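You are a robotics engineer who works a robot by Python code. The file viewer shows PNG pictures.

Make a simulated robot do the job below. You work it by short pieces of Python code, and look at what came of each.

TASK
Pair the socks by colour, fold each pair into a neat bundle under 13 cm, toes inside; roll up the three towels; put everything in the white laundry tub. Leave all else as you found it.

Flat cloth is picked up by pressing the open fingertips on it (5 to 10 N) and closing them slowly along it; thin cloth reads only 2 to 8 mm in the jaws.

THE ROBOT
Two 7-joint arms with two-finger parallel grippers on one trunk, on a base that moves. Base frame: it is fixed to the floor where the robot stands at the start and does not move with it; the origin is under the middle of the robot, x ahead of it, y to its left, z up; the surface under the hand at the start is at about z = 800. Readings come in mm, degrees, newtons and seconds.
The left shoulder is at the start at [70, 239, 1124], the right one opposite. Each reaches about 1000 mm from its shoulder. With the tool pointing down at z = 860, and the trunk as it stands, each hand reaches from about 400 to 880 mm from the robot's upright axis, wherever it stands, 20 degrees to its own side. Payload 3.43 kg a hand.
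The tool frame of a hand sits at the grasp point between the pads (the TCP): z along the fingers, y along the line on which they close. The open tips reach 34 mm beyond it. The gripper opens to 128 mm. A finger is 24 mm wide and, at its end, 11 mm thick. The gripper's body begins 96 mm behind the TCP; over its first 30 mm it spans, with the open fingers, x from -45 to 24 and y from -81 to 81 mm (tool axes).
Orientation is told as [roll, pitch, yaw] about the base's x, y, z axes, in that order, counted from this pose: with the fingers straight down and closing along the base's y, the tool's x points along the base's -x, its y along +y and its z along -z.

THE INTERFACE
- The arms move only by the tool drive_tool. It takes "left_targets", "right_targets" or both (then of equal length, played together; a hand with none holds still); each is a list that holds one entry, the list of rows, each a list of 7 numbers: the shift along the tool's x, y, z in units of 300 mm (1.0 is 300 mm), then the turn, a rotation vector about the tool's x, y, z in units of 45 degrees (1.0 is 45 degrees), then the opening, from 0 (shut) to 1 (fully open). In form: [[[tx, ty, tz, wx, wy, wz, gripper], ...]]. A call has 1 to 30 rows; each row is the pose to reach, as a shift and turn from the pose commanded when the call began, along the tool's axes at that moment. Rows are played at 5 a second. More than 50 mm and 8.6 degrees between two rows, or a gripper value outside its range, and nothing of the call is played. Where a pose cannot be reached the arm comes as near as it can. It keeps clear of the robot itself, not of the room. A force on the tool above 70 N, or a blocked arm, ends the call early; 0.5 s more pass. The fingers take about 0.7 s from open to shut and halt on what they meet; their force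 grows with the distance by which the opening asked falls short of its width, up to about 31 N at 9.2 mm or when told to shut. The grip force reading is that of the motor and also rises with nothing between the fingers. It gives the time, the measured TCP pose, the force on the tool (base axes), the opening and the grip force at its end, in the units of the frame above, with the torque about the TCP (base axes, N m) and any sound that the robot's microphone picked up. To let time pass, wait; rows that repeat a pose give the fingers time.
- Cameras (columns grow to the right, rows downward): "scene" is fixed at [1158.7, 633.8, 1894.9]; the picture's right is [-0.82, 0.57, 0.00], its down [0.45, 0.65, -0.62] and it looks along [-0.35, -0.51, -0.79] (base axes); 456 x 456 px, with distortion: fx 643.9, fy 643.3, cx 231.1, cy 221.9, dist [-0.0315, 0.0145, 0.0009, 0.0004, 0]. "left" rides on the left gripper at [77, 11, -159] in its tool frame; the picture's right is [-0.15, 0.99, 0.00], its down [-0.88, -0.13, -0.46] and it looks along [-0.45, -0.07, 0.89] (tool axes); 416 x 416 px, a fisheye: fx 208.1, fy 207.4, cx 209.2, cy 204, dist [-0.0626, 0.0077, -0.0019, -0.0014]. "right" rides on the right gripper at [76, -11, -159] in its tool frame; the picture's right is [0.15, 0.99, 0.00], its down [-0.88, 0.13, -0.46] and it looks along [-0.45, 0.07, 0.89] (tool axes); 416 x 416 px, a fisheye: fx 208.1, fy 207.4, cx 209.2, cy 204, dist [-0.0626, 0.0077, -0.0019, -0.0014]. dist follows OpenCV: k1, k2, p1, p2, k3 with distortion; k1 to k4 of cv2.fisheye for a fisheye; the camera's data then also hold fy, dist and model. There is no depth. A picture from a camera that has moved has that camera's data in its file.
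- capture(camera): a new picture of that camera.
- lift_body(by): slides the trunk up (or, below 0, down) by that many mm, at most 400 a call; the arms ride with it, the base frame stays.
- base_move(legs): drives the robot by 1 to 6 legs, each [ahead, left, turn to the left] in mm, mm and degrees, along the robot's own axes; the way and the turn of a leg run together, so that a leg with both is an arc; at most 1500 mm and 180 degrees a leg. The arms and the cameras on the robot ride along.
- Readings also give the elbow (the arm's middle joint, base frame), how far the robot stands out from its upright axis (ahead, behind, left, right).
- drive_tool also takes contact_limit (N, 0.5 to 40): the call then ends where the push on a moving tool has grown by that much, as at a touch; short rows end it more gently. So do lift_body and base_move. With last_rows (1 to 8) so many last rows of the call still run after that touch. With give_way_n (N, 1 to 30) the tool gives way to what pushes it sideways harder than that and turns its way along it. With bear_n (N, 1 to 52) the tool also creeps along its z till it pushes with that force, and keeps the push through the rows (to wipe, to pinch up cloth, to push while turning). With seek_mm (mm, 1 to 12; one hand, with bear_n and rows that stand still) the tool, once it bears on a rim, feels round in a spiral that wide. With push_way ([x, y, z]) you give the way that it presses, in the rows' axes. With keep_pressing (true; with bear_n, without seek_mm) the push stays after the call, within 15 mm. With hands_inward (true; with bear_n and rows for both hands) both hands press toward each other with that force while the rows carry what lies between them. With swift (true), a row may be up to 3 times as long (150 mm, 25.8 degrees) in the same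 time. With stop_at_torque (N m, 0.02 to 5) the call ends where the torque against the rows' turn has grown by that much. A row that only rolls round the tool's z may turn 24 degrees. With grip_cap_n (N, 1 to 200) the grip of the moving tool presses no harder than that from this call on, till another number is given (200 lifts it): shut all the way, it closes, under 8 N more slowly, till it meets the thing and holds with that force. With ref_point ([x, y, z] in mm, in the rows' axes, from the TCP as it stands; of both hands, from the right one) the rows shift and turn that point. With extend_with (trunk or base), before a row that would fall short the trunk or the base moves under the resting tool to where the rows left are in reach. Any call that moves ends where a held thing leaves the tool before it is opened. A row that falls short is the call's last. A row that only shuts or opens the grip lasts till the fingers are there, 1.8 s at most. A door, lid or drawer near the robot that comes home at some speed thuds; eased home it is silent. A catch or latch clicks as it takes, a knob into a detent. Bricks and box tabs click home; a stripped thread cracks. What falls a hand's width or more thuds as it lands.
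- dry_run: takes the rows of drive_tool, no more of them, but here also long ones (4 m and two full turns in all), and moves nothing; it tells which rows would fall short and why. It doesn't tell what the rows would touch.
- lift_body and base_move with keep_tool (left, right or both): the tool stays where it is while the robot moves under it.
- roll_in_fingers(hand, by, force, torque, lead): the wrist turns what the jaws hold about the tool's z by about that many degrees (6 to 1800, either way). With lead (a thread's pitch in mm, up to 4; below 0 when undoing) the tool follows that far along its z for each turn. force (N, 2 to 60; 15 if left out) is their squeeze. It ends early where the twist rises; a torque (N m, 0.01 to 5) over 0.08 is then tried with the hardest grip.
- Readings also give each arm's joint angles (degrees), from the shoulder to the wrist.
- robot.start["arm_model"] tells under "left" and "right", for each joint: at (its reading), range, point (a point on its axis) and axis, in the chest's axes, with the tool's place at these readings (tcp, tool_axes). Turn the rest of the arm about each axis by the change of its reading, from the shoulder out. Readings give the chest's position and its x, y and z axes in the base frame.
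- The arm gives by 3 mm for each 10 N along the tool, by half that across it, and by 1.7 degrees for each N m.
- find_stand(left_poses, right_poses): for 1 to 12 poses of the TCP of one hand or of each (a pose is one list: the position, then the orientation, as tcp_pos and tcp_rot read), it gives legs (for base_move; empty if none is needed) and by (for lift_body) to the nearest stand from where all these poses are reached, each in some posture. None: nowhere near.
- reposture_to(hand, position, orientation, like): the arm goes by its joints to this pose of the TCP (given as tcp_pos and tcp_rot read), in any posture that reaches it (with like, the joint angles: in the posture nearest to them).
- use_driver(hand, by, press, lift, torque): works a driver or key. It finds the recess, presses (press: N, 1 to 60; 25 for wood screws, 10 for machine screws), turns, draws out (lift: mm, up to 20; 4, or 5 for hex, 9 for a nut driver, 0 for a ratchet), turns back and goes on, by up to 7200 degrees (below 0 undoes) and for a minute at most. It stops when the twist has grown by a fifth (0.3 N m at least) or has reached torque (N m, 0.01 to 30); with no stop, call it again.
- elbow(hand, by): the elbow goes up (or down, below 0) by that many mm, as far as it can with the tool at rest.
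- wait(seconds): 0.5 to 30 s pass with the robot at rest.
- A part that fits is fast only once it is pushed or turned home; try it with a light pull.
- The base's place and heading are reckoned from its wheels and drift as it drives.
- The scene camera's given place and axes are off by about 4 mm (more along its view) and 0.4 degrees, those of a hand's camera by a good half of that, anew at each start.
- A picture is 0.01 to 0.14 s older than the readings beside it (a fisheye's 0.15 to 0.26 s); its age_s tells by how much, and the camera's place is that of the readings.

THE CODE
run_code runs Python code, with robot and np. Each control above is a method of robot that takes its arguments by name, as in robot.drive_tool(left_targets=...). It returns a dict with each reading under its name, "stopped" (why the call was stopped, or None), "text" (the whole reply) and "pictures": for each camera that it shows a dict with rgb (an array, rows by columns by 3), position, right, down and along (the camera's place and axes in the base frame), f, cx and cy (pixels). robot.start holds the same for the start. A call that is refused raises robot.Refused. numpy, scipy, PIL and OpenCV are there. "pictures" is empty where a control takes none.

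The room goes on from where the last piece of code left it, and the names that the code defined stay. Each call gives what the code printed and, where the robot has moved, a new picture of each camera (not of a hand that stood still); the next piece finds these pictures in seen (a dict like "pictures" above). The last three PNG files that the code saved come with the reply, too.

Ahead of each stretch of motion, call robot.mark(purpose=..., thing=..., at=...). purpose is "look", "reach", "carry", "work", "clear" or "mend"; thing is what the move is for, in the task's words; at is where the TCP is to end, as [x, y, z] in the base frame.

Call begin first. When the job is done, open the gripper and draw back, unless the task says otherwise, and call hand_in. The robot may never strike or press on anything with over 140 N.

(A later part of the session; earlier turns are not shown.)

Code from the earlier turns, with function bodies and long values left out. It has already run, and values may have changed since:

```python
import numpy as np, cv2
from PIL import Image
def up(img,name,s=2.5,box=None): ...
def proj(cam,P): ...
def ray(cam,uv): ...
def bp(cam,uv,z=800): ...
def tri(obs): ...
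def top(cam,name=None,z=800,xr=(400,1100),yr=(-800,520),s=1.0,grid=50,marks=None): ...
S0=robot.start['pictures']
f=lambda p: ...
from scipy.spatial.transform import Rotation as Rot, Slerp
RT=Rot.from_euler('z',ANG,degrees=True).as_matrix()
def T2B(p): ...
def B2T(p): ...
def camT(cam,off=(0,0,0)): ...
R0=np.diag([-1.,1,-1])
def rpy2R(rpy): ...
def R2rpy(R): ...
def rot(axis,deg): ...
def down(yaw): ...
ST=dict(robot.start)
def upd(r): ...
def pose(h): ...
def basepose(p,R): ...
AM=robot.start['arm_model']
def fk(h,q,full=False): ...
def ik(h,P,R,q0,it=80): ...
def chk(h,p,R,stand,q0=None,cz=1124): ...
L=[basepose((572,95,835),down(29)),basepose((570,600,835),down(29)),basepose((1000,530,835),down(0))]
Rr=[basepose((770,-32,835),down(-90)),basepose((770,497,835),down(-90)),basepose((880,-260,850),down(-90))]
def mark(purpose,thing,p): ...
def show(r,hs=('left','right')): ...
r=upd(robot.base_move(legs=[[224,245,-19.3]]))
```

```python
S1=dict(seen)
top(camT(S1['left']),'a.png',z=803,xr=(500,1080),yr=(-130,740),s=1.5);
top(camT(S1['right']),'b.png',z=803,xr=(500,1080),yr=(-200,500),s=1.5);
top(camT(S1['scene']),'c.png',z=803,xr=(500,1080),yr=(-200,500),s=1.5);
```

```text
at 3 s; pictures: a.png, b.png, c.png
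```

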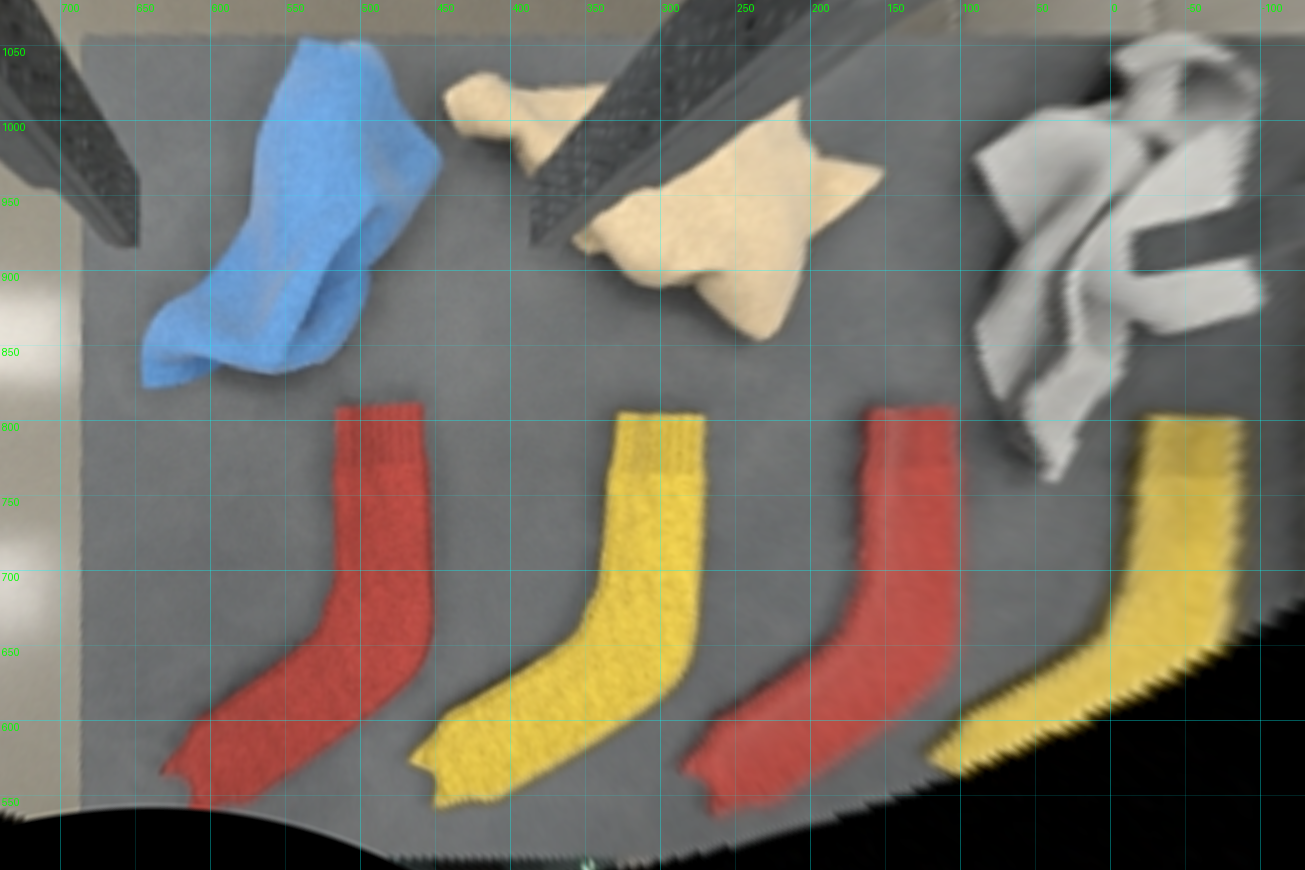

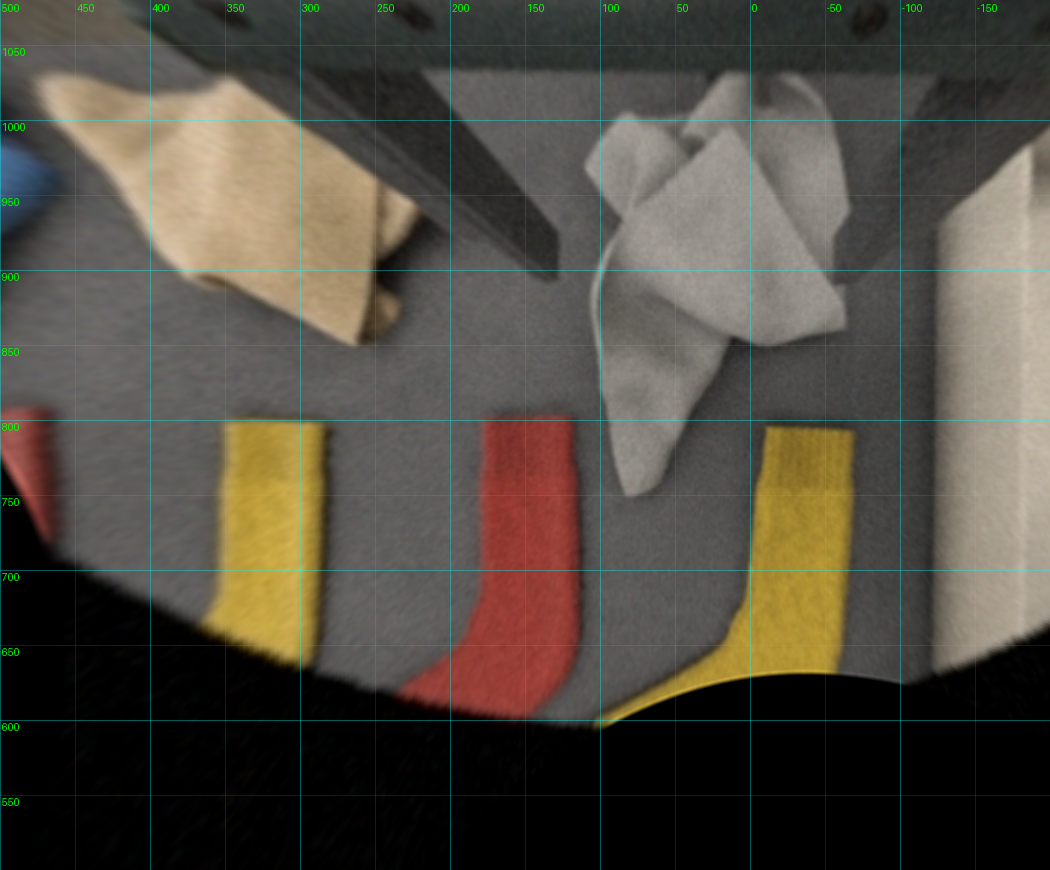

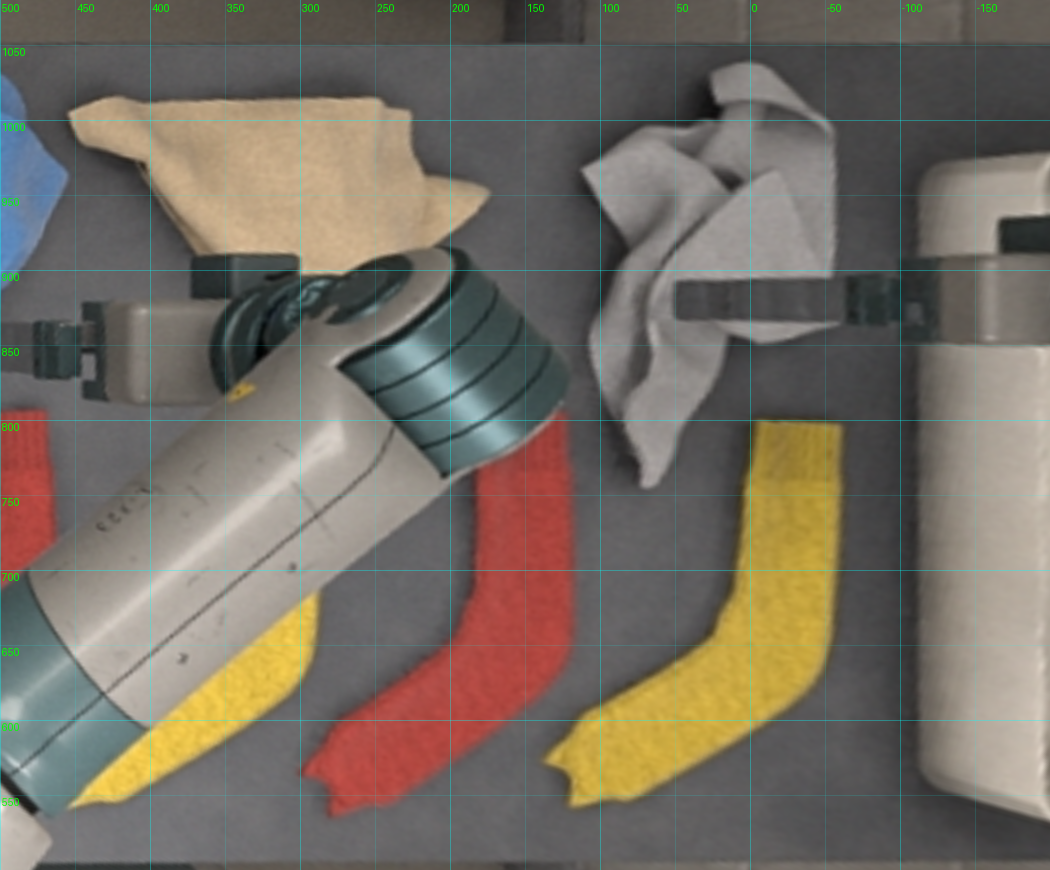

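```python
from scipy.spatial import cKDTree
from scipy.interpolate import PchipInterpolator
OFF=np.array([-1,-8,0.])
def sceneT(p): return camT(p['scene'],OFF)
def cmask(im,col):
    im=im.astype(float); r,g,b=im[...,0],im[...,1],im[...,2]
    if col=='y': return ((g-b)>55)&(b<0.55*g)
    if col=='r': return (r-g)>55
    if col=='b': return (b-r)>35
def contours(cam,col,z=803,xr=(500,1080),yr=(-130,740),s=2):
    im=top(cam,None,z,xr,yr,s); m=cmask(im,col).astype(np.uint8)
    cs,_=cv2.findContours(m,cv2.RETR_EXTERNAL,cv2.CHAIN_APPROX_NONE)
    out=[np.c_[xr[1]-c[:,0,1]/s,yr[1]-c[:,0,0]/s] for c in cs if cv2.contourArea(c)>1500*s*s]
    return sorted(out,key=lambda c:c[:,1].mean())
def icp(A,B):
    R=np.eye(2);t=B.mean(0)-A.mean(0);tr=cKDTree(B)
    for _ in range(60):
        d,i=tr.query(A@R.T+t); a=A-A.mean(0);b=B[i]-B[i].mean(0)
        th=np.arctan2((a[:,0]*b[:,1]-a[:,1]*b[:,0]).sum(),(a*b).sum())
        R=np.array([[np.cos(th),-np.sin(th)],[np.sin(th),np.cos(th)]]); t=B[i].mean(0)-R@A.mean(0)
    return R,t,np.degrees(th),d.mean()
Y1=contours(sceneT(S1),'y')[0]; Y2=contours(sceneT(S0),'y')[-1]; R1,R2=contours(sceneT(S0),'r')
toeY=np.array([580.5,77.5]); cuffY=np.array([757,-39.])
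G={}
for n,C in [('Y2',Y2),('R1',R1),('R2',R2)]:
    R_,t_,th,d=icp(Y1,C); G[n]=(R_@toeY+t_,R_@cuffY+t_,th); print(n,G[n],d)
top(sceneT(S0),'a.png',z=803,xr=(500,850),yr=(-130,700),s=1.6,marks=[toeY,cuffY]+[g[i] for g in G.values() for i in (0,1)])

def mkrows(h,poses):
    p0,Rs=pose(h); rows=[]
    for p,R,w in poses:
        rows.append([float(x) for x in np.r_[Rs.T@(np.array(p)-p0)/300,np.degrees(Rot.from_matrix(Rs.T@R).as_rotvec())/45,np.clip(w/128,0,1)]])
    return rows
W={'left':128.,'right':128.}    # commanded openings
def plan(keys,v=40,wd=7.5,dw=60,n=None):
    """keys: {hand:[(p,R,w),...]} same length; returns dense poses"""
    hs=list(keys); K={}
    for h in hs:
        p0,Rs=pose(h); k=[(p0,Rs,W[h])]
        for p,R,w in keys[h]:
            k.append((k[-1][0] if p is None else np.array(p,float),k[-1][1] if R is None else R,k[-1][2] if w is None else w))
        K[h]=k
    m=len(K[hs[0]]); ns=[]
    for i in range(1,m):
        vi=v[i-1] if np.ndim(v) else v
        c=1e-3
        for h in hs:
            a,b=K[h][i-1],K[h][i]
            c=max(c,np.linalg.norm(b[0]-a[0])/vi,np.degrees(Rot.from_matrix(a[1].T@b[1]).magnitude())/wd,abs(a[2]-b[2])/dw)
        ns.append(max(c,n[i-1]) if n is not None else c)
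    t=np.r_[0,np.cumsum(ns)]; N=int(np.ceil(t[-1]-1e-6))
    while True:
        tt=np.linspace(0,t[-1],N+1); out={}; ok=True
        for h in hs:
            P=PchipInterpolator(t,np.array([k[0] for k in K[h]]))(tt)
            Rs=Slerp(t,Rot.from_matrix([k[1] for k in K[h]]))(np.clip(tt,0,t[-1])).as_matrix()
            w=np.interp(tt,t,[k[2] for k in K[h]])
            if np.linalg.norm(np.diff(P,axis=0),axis=1).max()>48: ok=False
            out[h]=list(zip(P[1:],Rs[1:],w[1:]))
        if ok: return out
        N+=1
def play(dense,quiet=False,**kw):
    hs=list(dense); N=len(dense[hs[0]]); nc=int(np.ceil(N/30)); b=np.linspace(0,N,nc+1).round().astype(int)
    for i in range(nc):
        a={h+'_targets':[mkrows(h,dense[h][b[i]:b[i+1]])] for h in hs}
        r=upd(robot.drive_tool(**a,**kw))
        for h in hs: W[h]=float(dense[h][b[i+1]-1][2])
        extra=[l for l in r['text'].split('\n') if not l.startswith(('left_','right_','time_s','trunk','robot x','stands','chest'))]
        if extra: print('   >>',extra)
        if r['stopped']: break
    if not quiet: show(r,hs)
    return r
def dry(dense):
    hs=list(dense); N=len(dense[hs[0]]); idx=np.unique(np.linspace(0,N-1,min(N,30)).round().astype(int))
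    r=robot.dry_run(**{h+'_targets':[mkrows(h,[dense[h][i] for i in idx])] for h in hs}); print(N,'rows;',r['text'][:900])
def go(L=None,R=None,v=40,wd=7.5,dw=60,n=None,test=False,**kw):
    keys={h:k for h,k in(('left',L),('right',R)) if k}
    d=plan(keys,v,wd,dw,n)
    return dry(d) if test else play(d,**kw)
Lk=[((620,200,920),down(25),60),((580.5,77.5,860),down(30),50)]
Rk=[((790,-25,915),down(-72),60),((757,-39,860),down(-93),50)]
go(Lk,Rk,test=True)
```

```text
Y2 (array([579.27624139, 418.73759052]), array([758.13679934, 305.89521901]), np.float64(1.1794177516251672)) 0.4770961373482741
R1 (array([576.37143179, 240.71896511]), array([762.62135701, 140.54179527]), np.float64(5.15285473638607)) 0.996002646913253
R2 (array([575.49957178, 582.37495641]), array([763.65652621, 485.82724541]), np.float64(6.263657825799394)) 1.0464075356552132
15 rows; every row is in reach
at 3 s; pictures: scene, a.png
```

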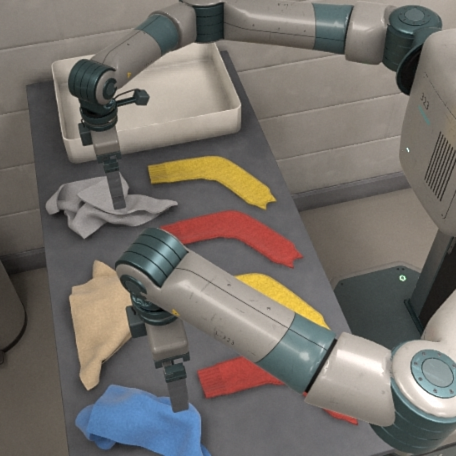

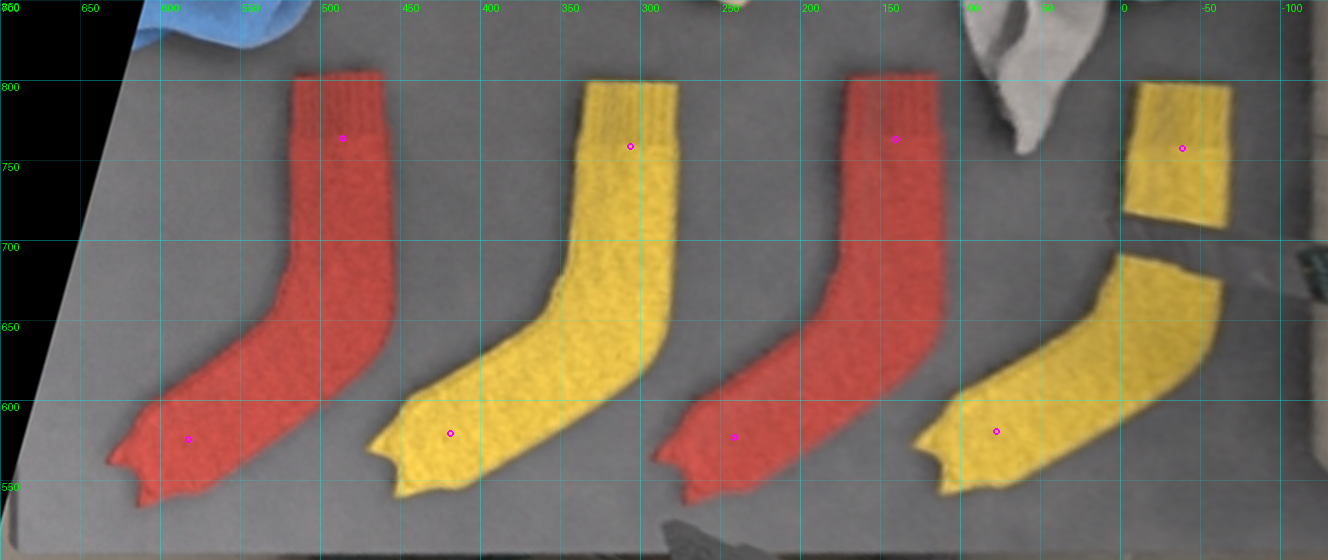

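```python
mark('reach','yellow sock',(580,78,850))
Lk=[((620,190,915),down(25),60),((580.5,77.5,850),down(30),50)]
Rk=[((785,-25,912),down(-72),60),((757,-39,850),down(-93),50)]
r=go(Lk,Rk)
```

```text
>> ["left joints allow a turn about the tool's z of: [310.0, -30.0]", "right joints allow a turn about the tool's z of: [210.0, -130.0]"]
t 7.6 stopped None
  left [580.3  77.  851. ] [-0.1 -0.1 30. ] w 50.0 g 0.1 F [ 0.3 -0.1  0.3] q [  95.  -12. -100.  100.   93.  -78.  142.]
  right [756.1 -39.1 851. ] [  0.1   0.  -93.1] w 50.0 g 0.1 F [-0.4  0.2 -0.2] q [ 76.  54. -76. 108. -97.  95. -34.]
at 8 s; pictures: scene, right, left
```

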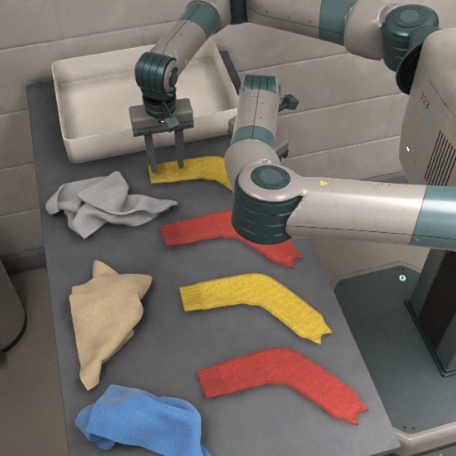

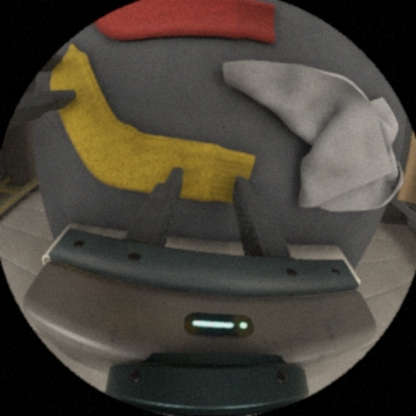

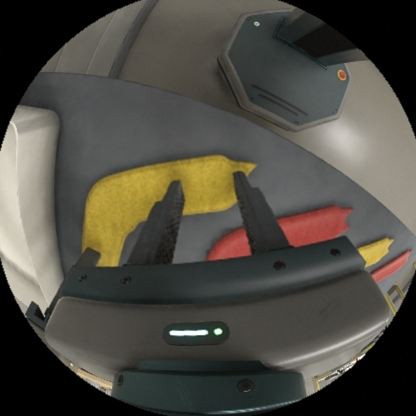

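```python
def tipmarks(h):
    p,R=pose(h); w=ST[h+'_gripper_width']
    return [p+R@np.array([x,s*(w/2+t),34]) for x in(-12,12) for s in(-1,1) for t in(0,11)]
S2=dict(seen)
top(camT(S2['left']),'a.png',z=803,xr=(500,850),yr=(-130,320),s=2,marks=tipmarks('left'));
top(camT(S2['right']),'b.png',z=803,xr=(500,850),yr=(-130,320),s=2,marks=tipmarks('right'));
up(S2['right']['rgb'],'c.png',2.5)
```

```text
at 8 s; pictures: a.png, b.png, c.png
```

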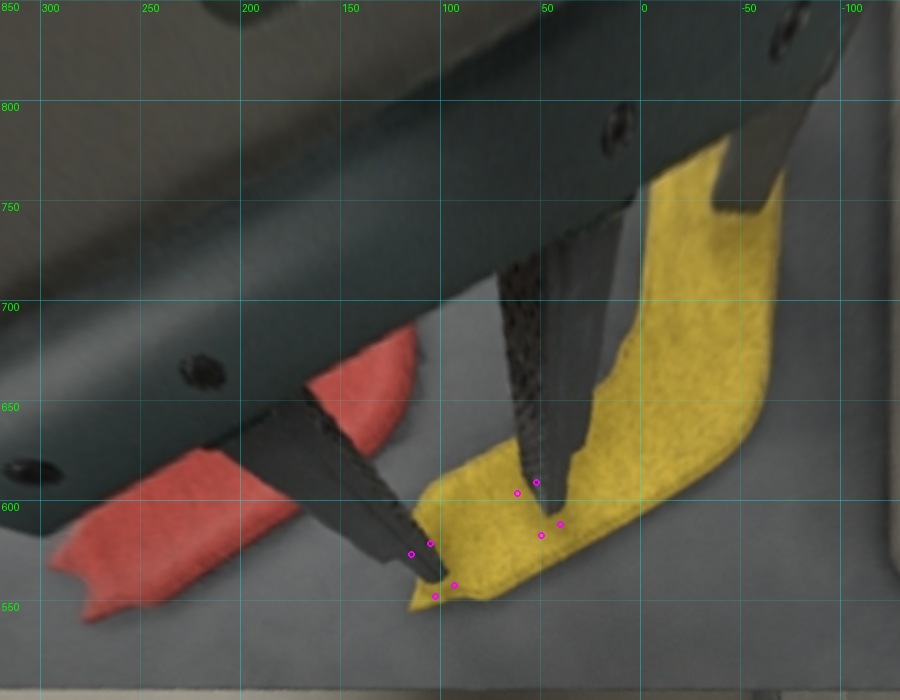

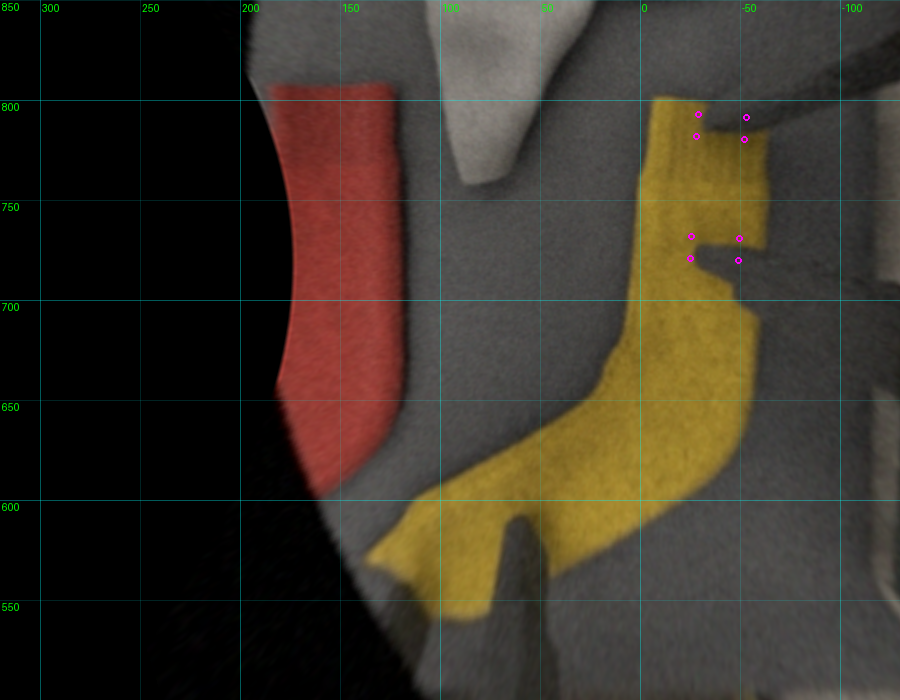

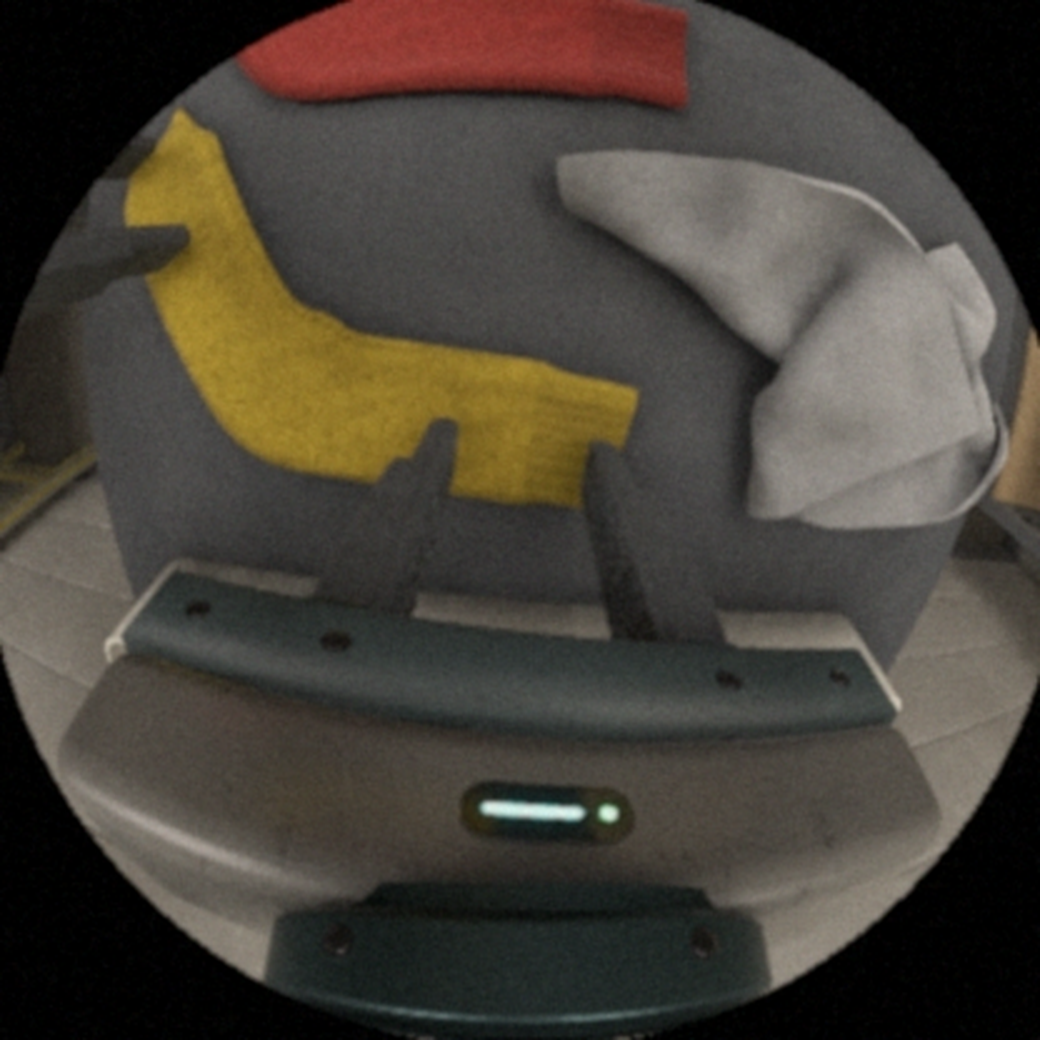

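```python
mark('reach','yellow sock',(582,74,837))
dF=np.array([0.5,-0.866,0]); dC=np.array([-1,0.052,0])
toeP=np.array([582.5,74,842]); cuffP=np.array([756,-37,842])
r=go([(toeP,None,50),(None,None,50)],[(cuffP,None,50),(None,None,50)],n=[2,4],bear_n=7)
print(r['text'])
```

```text
>> ["left joints allow a turn about the tool's z of: [310.0, -30.0]", "right joints allow a turn about the tool's z of: [210.0, -130.0]"]
t 9.0 stopped None
  left [582.   74.7 836.6] [-0.2 -0.2 30. ] w 50.0 g 0.1 F [1.  0.9 9.5] q [  94.  -12. -101.   99.   92.  -77.  141.]
  right [756.  -36.4 836.3] [  0.2   0.  -93. ] w 50.0 g 0.0 F [-0.1 -0.7  9.1] q [ 75.  53. -77. 108. -99.  94. -34.]
time_s: 9.0
left_tcp_pos: [573.8, -122.9, 836.6]
left_tcp_rot: [-0.2, -0.2, 10.6]
left_ft_force: [1.2, 0.5, 9.5]
left_mean force: [0.84, -0.39, 5.39]
left_torque: [0.14, 0.04, 0.02]
left_gripper_width: 50.0
left_grasp_force: 0.1
left_joint angles: [94.0, -12.4, -101.3, 98.7, 91.7, -77.4, 141.1]
left_elbow: [759.0, 152.0, 1147.0]
right_tcp_pos: [701.0, -285.5, 836.3]
right_tcp_rot: [0.2, 0.0, -112.4]
right_ft_force: [-0.3, -0.6, 9.1]
right_mean force: [-0.08, -0.48, 6.37]
right_torque: [-0.04, 0.13, 0.01]
right_gripper_width: 50.0
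right_grasp_force: 0.0
right_joint angles: [74.9, 53.2, -76.9, 107.8, -98.6, 93.5, -34.1]
right_elbow: [400.0, -441.0, 1058.0]
left joints allow a turn about the tool's z of: [310.0, -30.0]
right joints allow a turn about the tool's z of: [210.0, -130.0]
trunk travel left (down, up): [-604.0, 336.0]
robot x, y, heading: [264.7, 203.0, -19.9]
stands out: [640.0, 300.0, 310.0, 640.0]
chest position: [269.6, 203.2, 1123.8]
chest axes: [[0.9406, -0.3395, -0.0028], [0.3395, 0.9406, 0.0014], [0.0021, -0.0023, 1.0]]
at 9 s; pictures: scene, right, left
```

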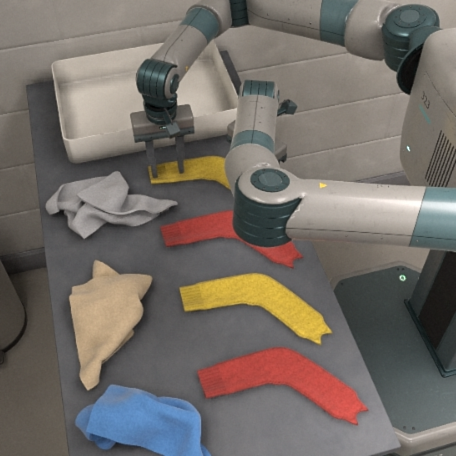

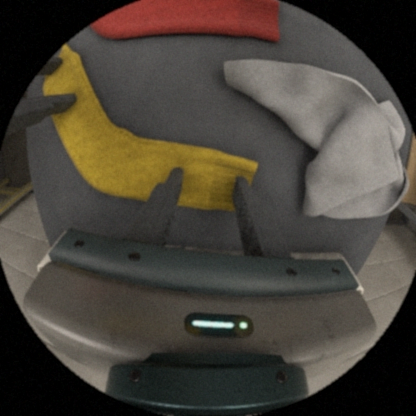

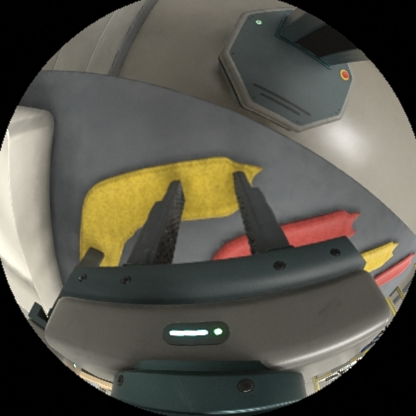

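```python
pl,_=pose('left'); pr,_=pose('right')
r=go([(pl+20*dF,None,0),(None,None,0)],[(pr+20*dC,None,0),(None,None,0)],n=[8,1],bear_n=7)
```

```text
>> ["left joints allow a turn about the tool's z of: [310.0, -30.0]", "right joints allow a turn about the tool's z of: [200.0, -140.0]"]
t 11.2 stopped None
  left [591.9  57.4 836.7] [ 0.  -0.1 30. ] w 3.6 g 31.2 F [-0.6  1.6  7.3] q [  94.  -14. -101.   94.   92.  -78.  138.]
  right [737.  -34.9 836.6] [  0.5   0.1 -93. ] w 3.6 g 31.2 F [1.1 0.1 6. ] q [ 74.  55. -77. 112. -99.  93. -32.]
at 11 s; pictures: scene, right, left
```

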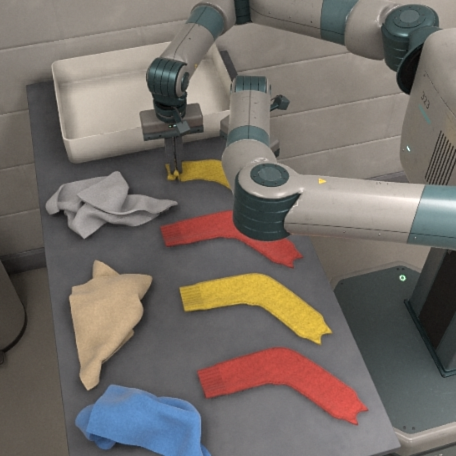

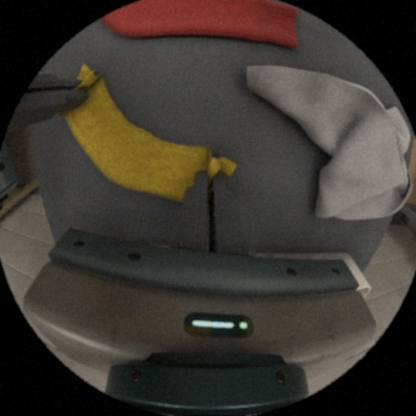

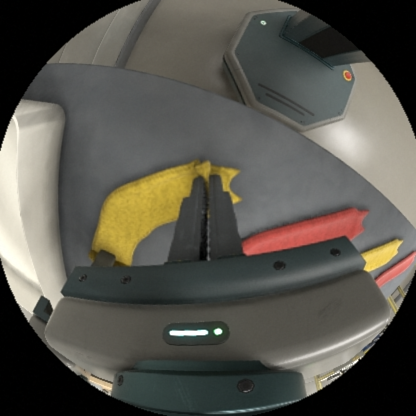

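```python
pl,Rl=pose('left'); pr,Rr_=pose('right')
TL=np.array([590.9,398.6,840]); TR=np.array([738.0,309.6,840])
mark('carry','yellow sock',TL)
hd=np.array([-0.5,-0.87,0])
Z=lambda z:np.array([0,0,z],float)
r=go([(pl+[0,5,60],None,0),(pl+[-3,100,95],None,0),(TL+Z(85)+[-8,-70,0],down(31.2),0),(TL+Z(55)+10*hd,None,0)],
     [(pr+[0,5,60],None,0),(pr+[-3,100,95],None,0),(TR+Z(85)+[-8,-70,0],down(-91.8),0),(TR+Z(55)+10*hd,None,0)],v=[25,35,35,25])
```

```text
>> ["left joints allow a turn about the tool's z of: [300.0, -30.0]", "right joints allow a turn about the tool's z of: [170.0, -170.0]"]
t 15.4 stopped None
  left [585.7 389.1 892.5] [ 0.2  0.  31.1] w 3.6 g 31.2 F [ 0.9 -0.2  0. ] q [ 99.  32. -99. 137.  92. -82. 136.]
  right [732.4 299.8 890.4] [ -0.5   0.  -91.8] w 3.6 g 30.6 F [-0.2  1.  -0.4] q [ 85.  14. -82. 101. -94.  97.  -2.]
at 15 s; pictures: scene, right, left
```

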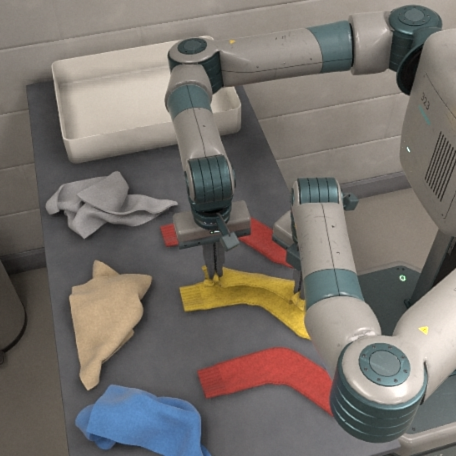

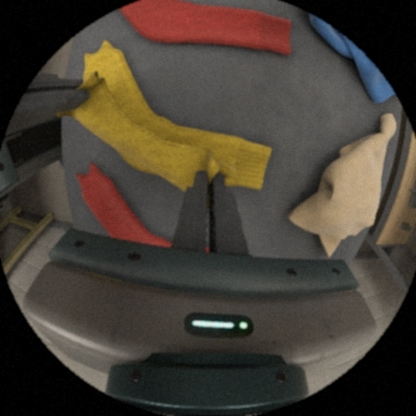

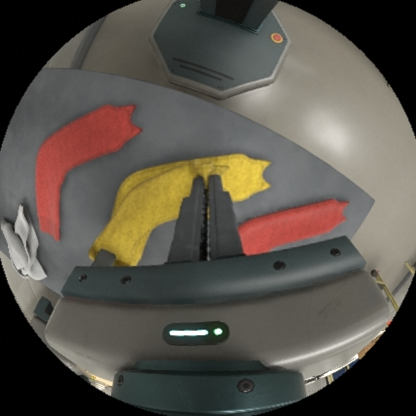

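```python
def crops(p,boxes,name,s=4):
    ims=[]
    for k,b in boxes:
        im=Image.fromarray(p[k]['rgb']).crop(b); 
        if k=='right': im=Image.fromarray(np.clip(np.array(im)*1.45,0,255).astype(np.uint8))
        ims.append(im.resize((int(im.width*s),int(im.height*s)),Image.BICUBIC))
    I=Image.new('RGB',(sum(i.width for i in ims),max(i.height for i in ims))); x=0
    for i in ims: I.paste(i,(x,0)); x+=i.width
    I.save(name)
crops(seen,[('scene',(160,230,350,360))],'a.png',5)
crops(seen,[('right',(50,30,290,230)),('left',(80,110,290,290))],'b.png',3.5)
```

```text
at 15 s; pictures: a.png, b.png
```

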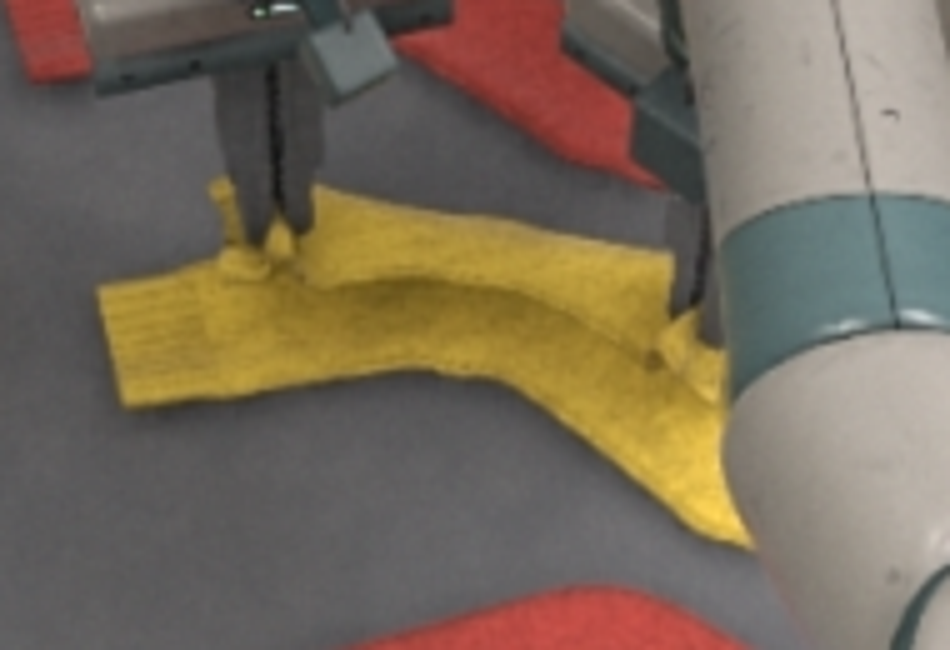

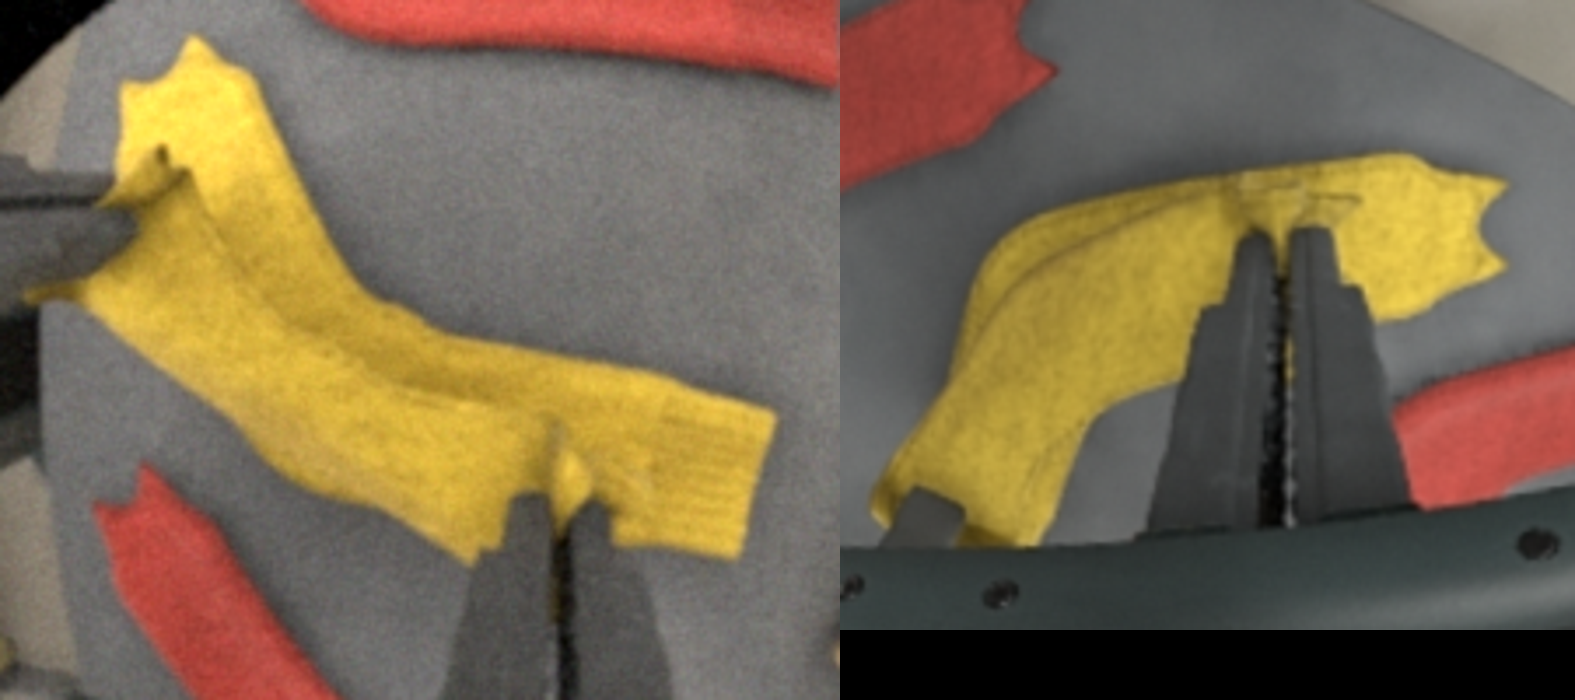

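```python
dF2=rot('z',1.2)@dF; dC2=rot('z',1.2)@dC
r=go([(TL+Z(25)+2*hd,None,0),(TL+Z(3),None,0)],[(TR+Z(25)+2*hd,down(-91.8),0),(TR+Z(3),None,0)],v=[15,10])
mark('clear','yellow sock',TL-20*dF2+Z(25))
r=go([(TL+Z(3)-20*dF2,None,50),(TL+Z(25)-24*dF2,None,56)],[(TR+Z(3)-20*dC2,None,50),(TR+Z(25)-22*dC2,None,56)],n=[5,2])
crops(seen,[('scene',(160,230,350,360))],'a.png',5) if False else None
```

```text
>> ["left joints allow a turn about the tool's z of: [300.0, -40.0]", "right joints allow a turn about the tool's z of: [180.0, -160.0]"]
t 17.1 stopped None
  left [591.1 398.4 842.7] [ 0.2  0.1 31.1] w 3.6 g 31.2 F [ 0.8 -0.2  0.2] q [  93.   33. -103.  136.   84.  -81.  135.]
  right [738.  309.9 843.8] [  0.   -0.1 -91.8] w 3.6 g 30.8 F [-0.8  0.7  0.4] q [ 81.  13. -85.  99. -98.  94.  -3.]
   >> ["left joints allow a turn about the tool's z of: [300.0, -40.0]", "right joints allow a turn about the tool's z of: [180.0, -160.0]"]
t 19.2 stopped None
  left [577.7 419.4 864.8] [ 0.   0.3 31.1] w 56.4 g 0.1 F [ 0.2 -0.6 -0.7] q [  96.   37. -101.  140.   87.  -82.  134.]
  right [759.9 309.1 863.8] [  0.1  -0.1 -91.8] w 55.6 g 0.0 F [-0.5  0.2 -0.3] q [ 83.  12. -84.  95. -97.  95.  -7.]
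at 19 s; pictures: scene, right, left
```

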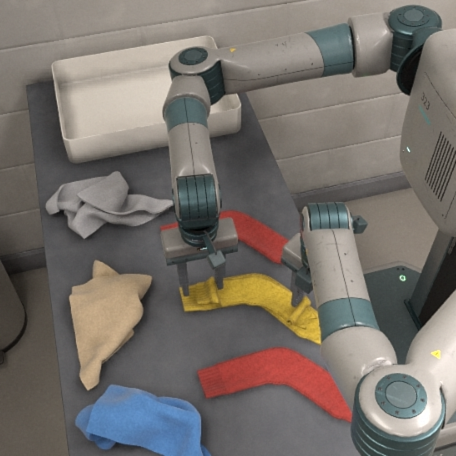

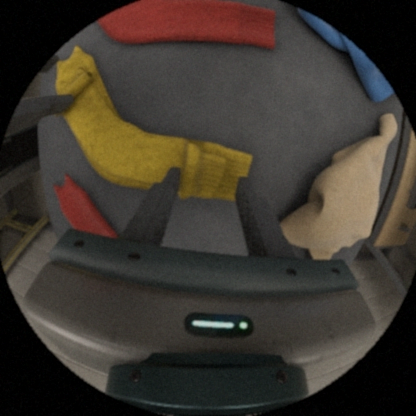

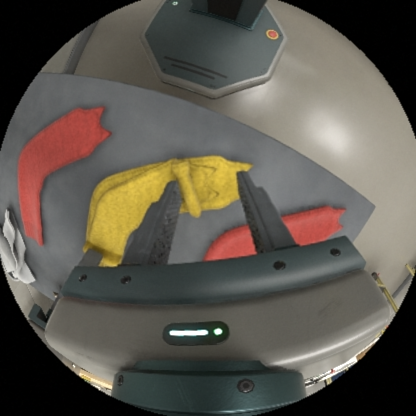

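```python
crops(seen,[('scene',(160,230,350,360))],'a.png',5)
crops(seen,[('right',(30,30,290,230)),('left',(70,110,290,290))],'b.png',3.3)
```

```text
at 19 s; pictures: a.png, b.png
```

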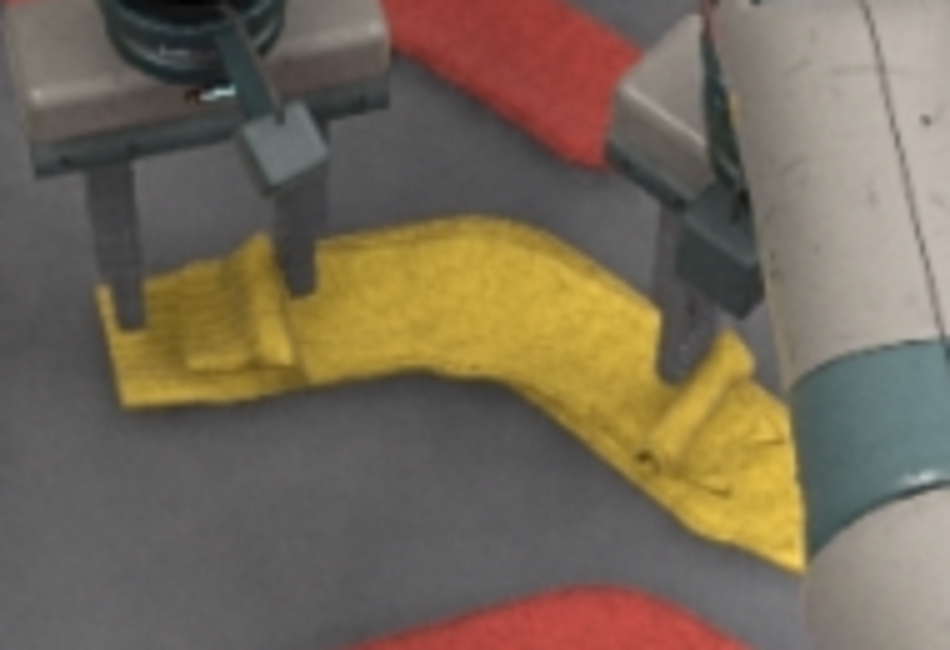

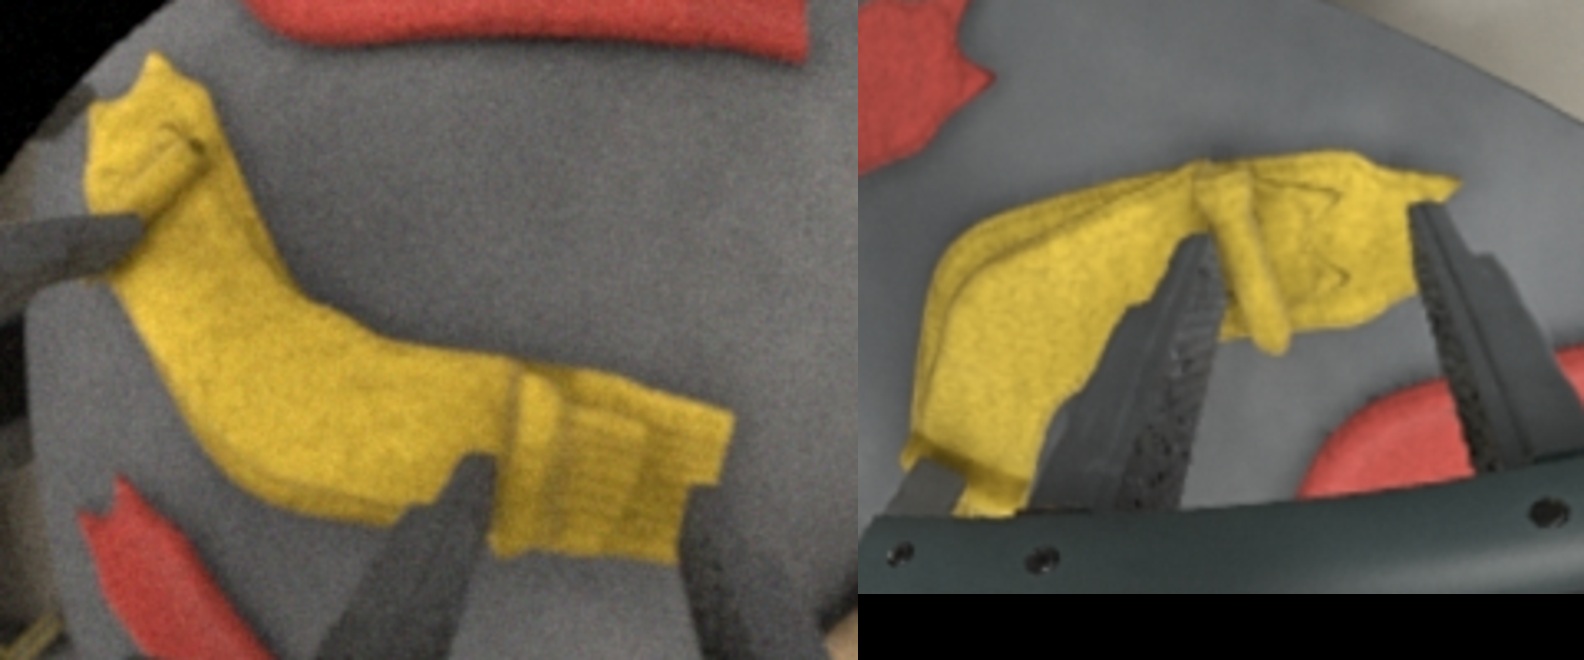

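```python
S3=dict(seen)
def tops(p,name,z,xr,yr,s=3,cams=('scene','left','right'),marks=None,grid=20):
    ims=[]
    for k in cams:
        c=sceneT(p) if k=='scene' else camT(p[k])
        if k=='right': c['rgb']=np.clip(c['rgb']*1.4,0,255).astype(np.uint8)
        top(c,'_t.jpg',z,xr,yr,s,grid=grid,marks=marks); ims.append(Image.open('_t.jpg').copy())
    I=Image.new('RGB',(sum(i.width for i in ims),ims[0].height)); x=0
    for i in ims: I.paste(i,(x,0)); x+=i.width
    I.save(name)
tops(S3,'a.png',807,(520,820),(250,490),3,cams=('left','right'),marks=tipmarks('left')+tipmarks('right'))
tops(S3,'b.png',807,(520,820),(250,490),3,cams=('scene',))
```

```text
at 19 s; pictures: a.png, b.png
```

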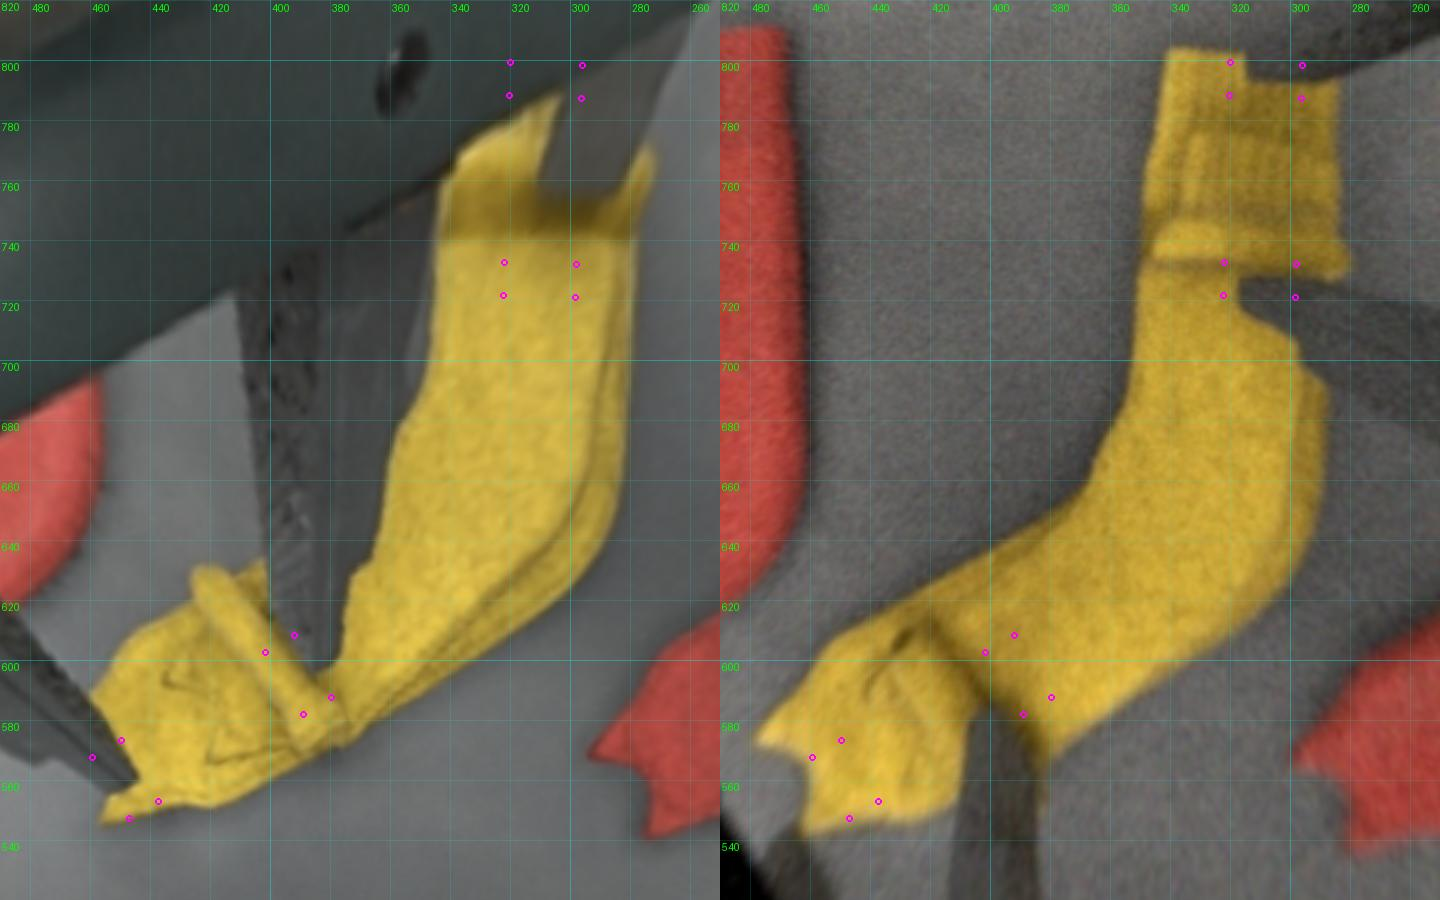

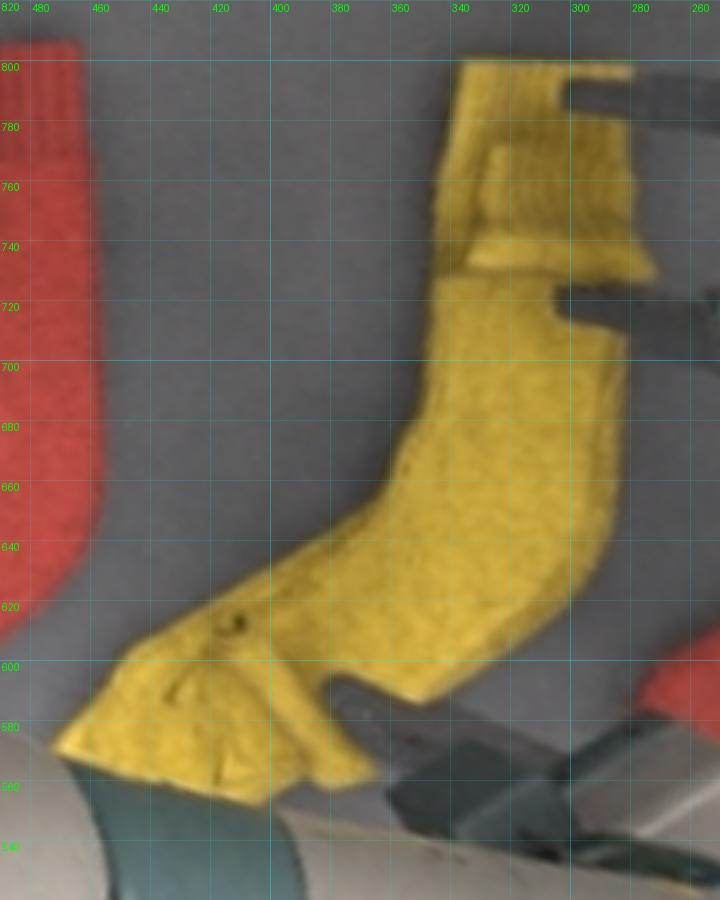

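```python
cL=np.array([594,399,0.]); cR=np.array([739,311,0.])
mark('mend','yellow socks',cL+Z(840))
r=go([(cL+Z(860),None,22),(cL+Z(843),None,22)],[(cR+Z(860),None,26),(cR+Z(843),None,26)],n=[3,2])
pl,_=pose('left'); pr,_=pose('right')
r=go([(pl,None,22),(pl-18*dF2,None,58)],[(pr,None,26),(pr-14*dC2,None,54)],n=[4,6],bear_n=3)
```

```text
>> ["left joints allow a turn about the tool's z of: [300.0, -40.0]", "right joints allow a turn about the tool's z of: [180.0, -160.0]"]
t 20.8 stopped None
  left [594.5 399.1 843.1] [-0.1  0.3 31.2] w 21.6 g 0.2 F [-0.1 -0.   1.2] q [  94.   34. -103.  136.   84.  -80.  134.]
  right [739.3 310.6 843.7] [  0.   -0.2 -91.8] w 25.6 g 0.0 F [0.1 0.7 0.4] q [ 81.  12. -85.  98. -98.  94.  -3.]
   >> ["left joints allow a turn about the tool's z of: [300.0, -40.0]", "right joints allow a turn about the tool's z of: [180.0, -160.0]"]
t 24.0 stopped None
  left [585.1 414.6 839.5] [-0.   0.2 31.2] w 58.0 g 0.9 F [ 0.8 -1.5  1.1] q [  93.   36. -103.  138.   83.  -80.  134.]
  right [752.9 310.  838.5] [ -0.3   0.2 -91.8] w 54.0 g 0.0 F [-1.1  0.9  2.4] q [ 81.  12. -85.  96. -98.  93.  -6.]
at 24 s; pictures: scene, right, left
```

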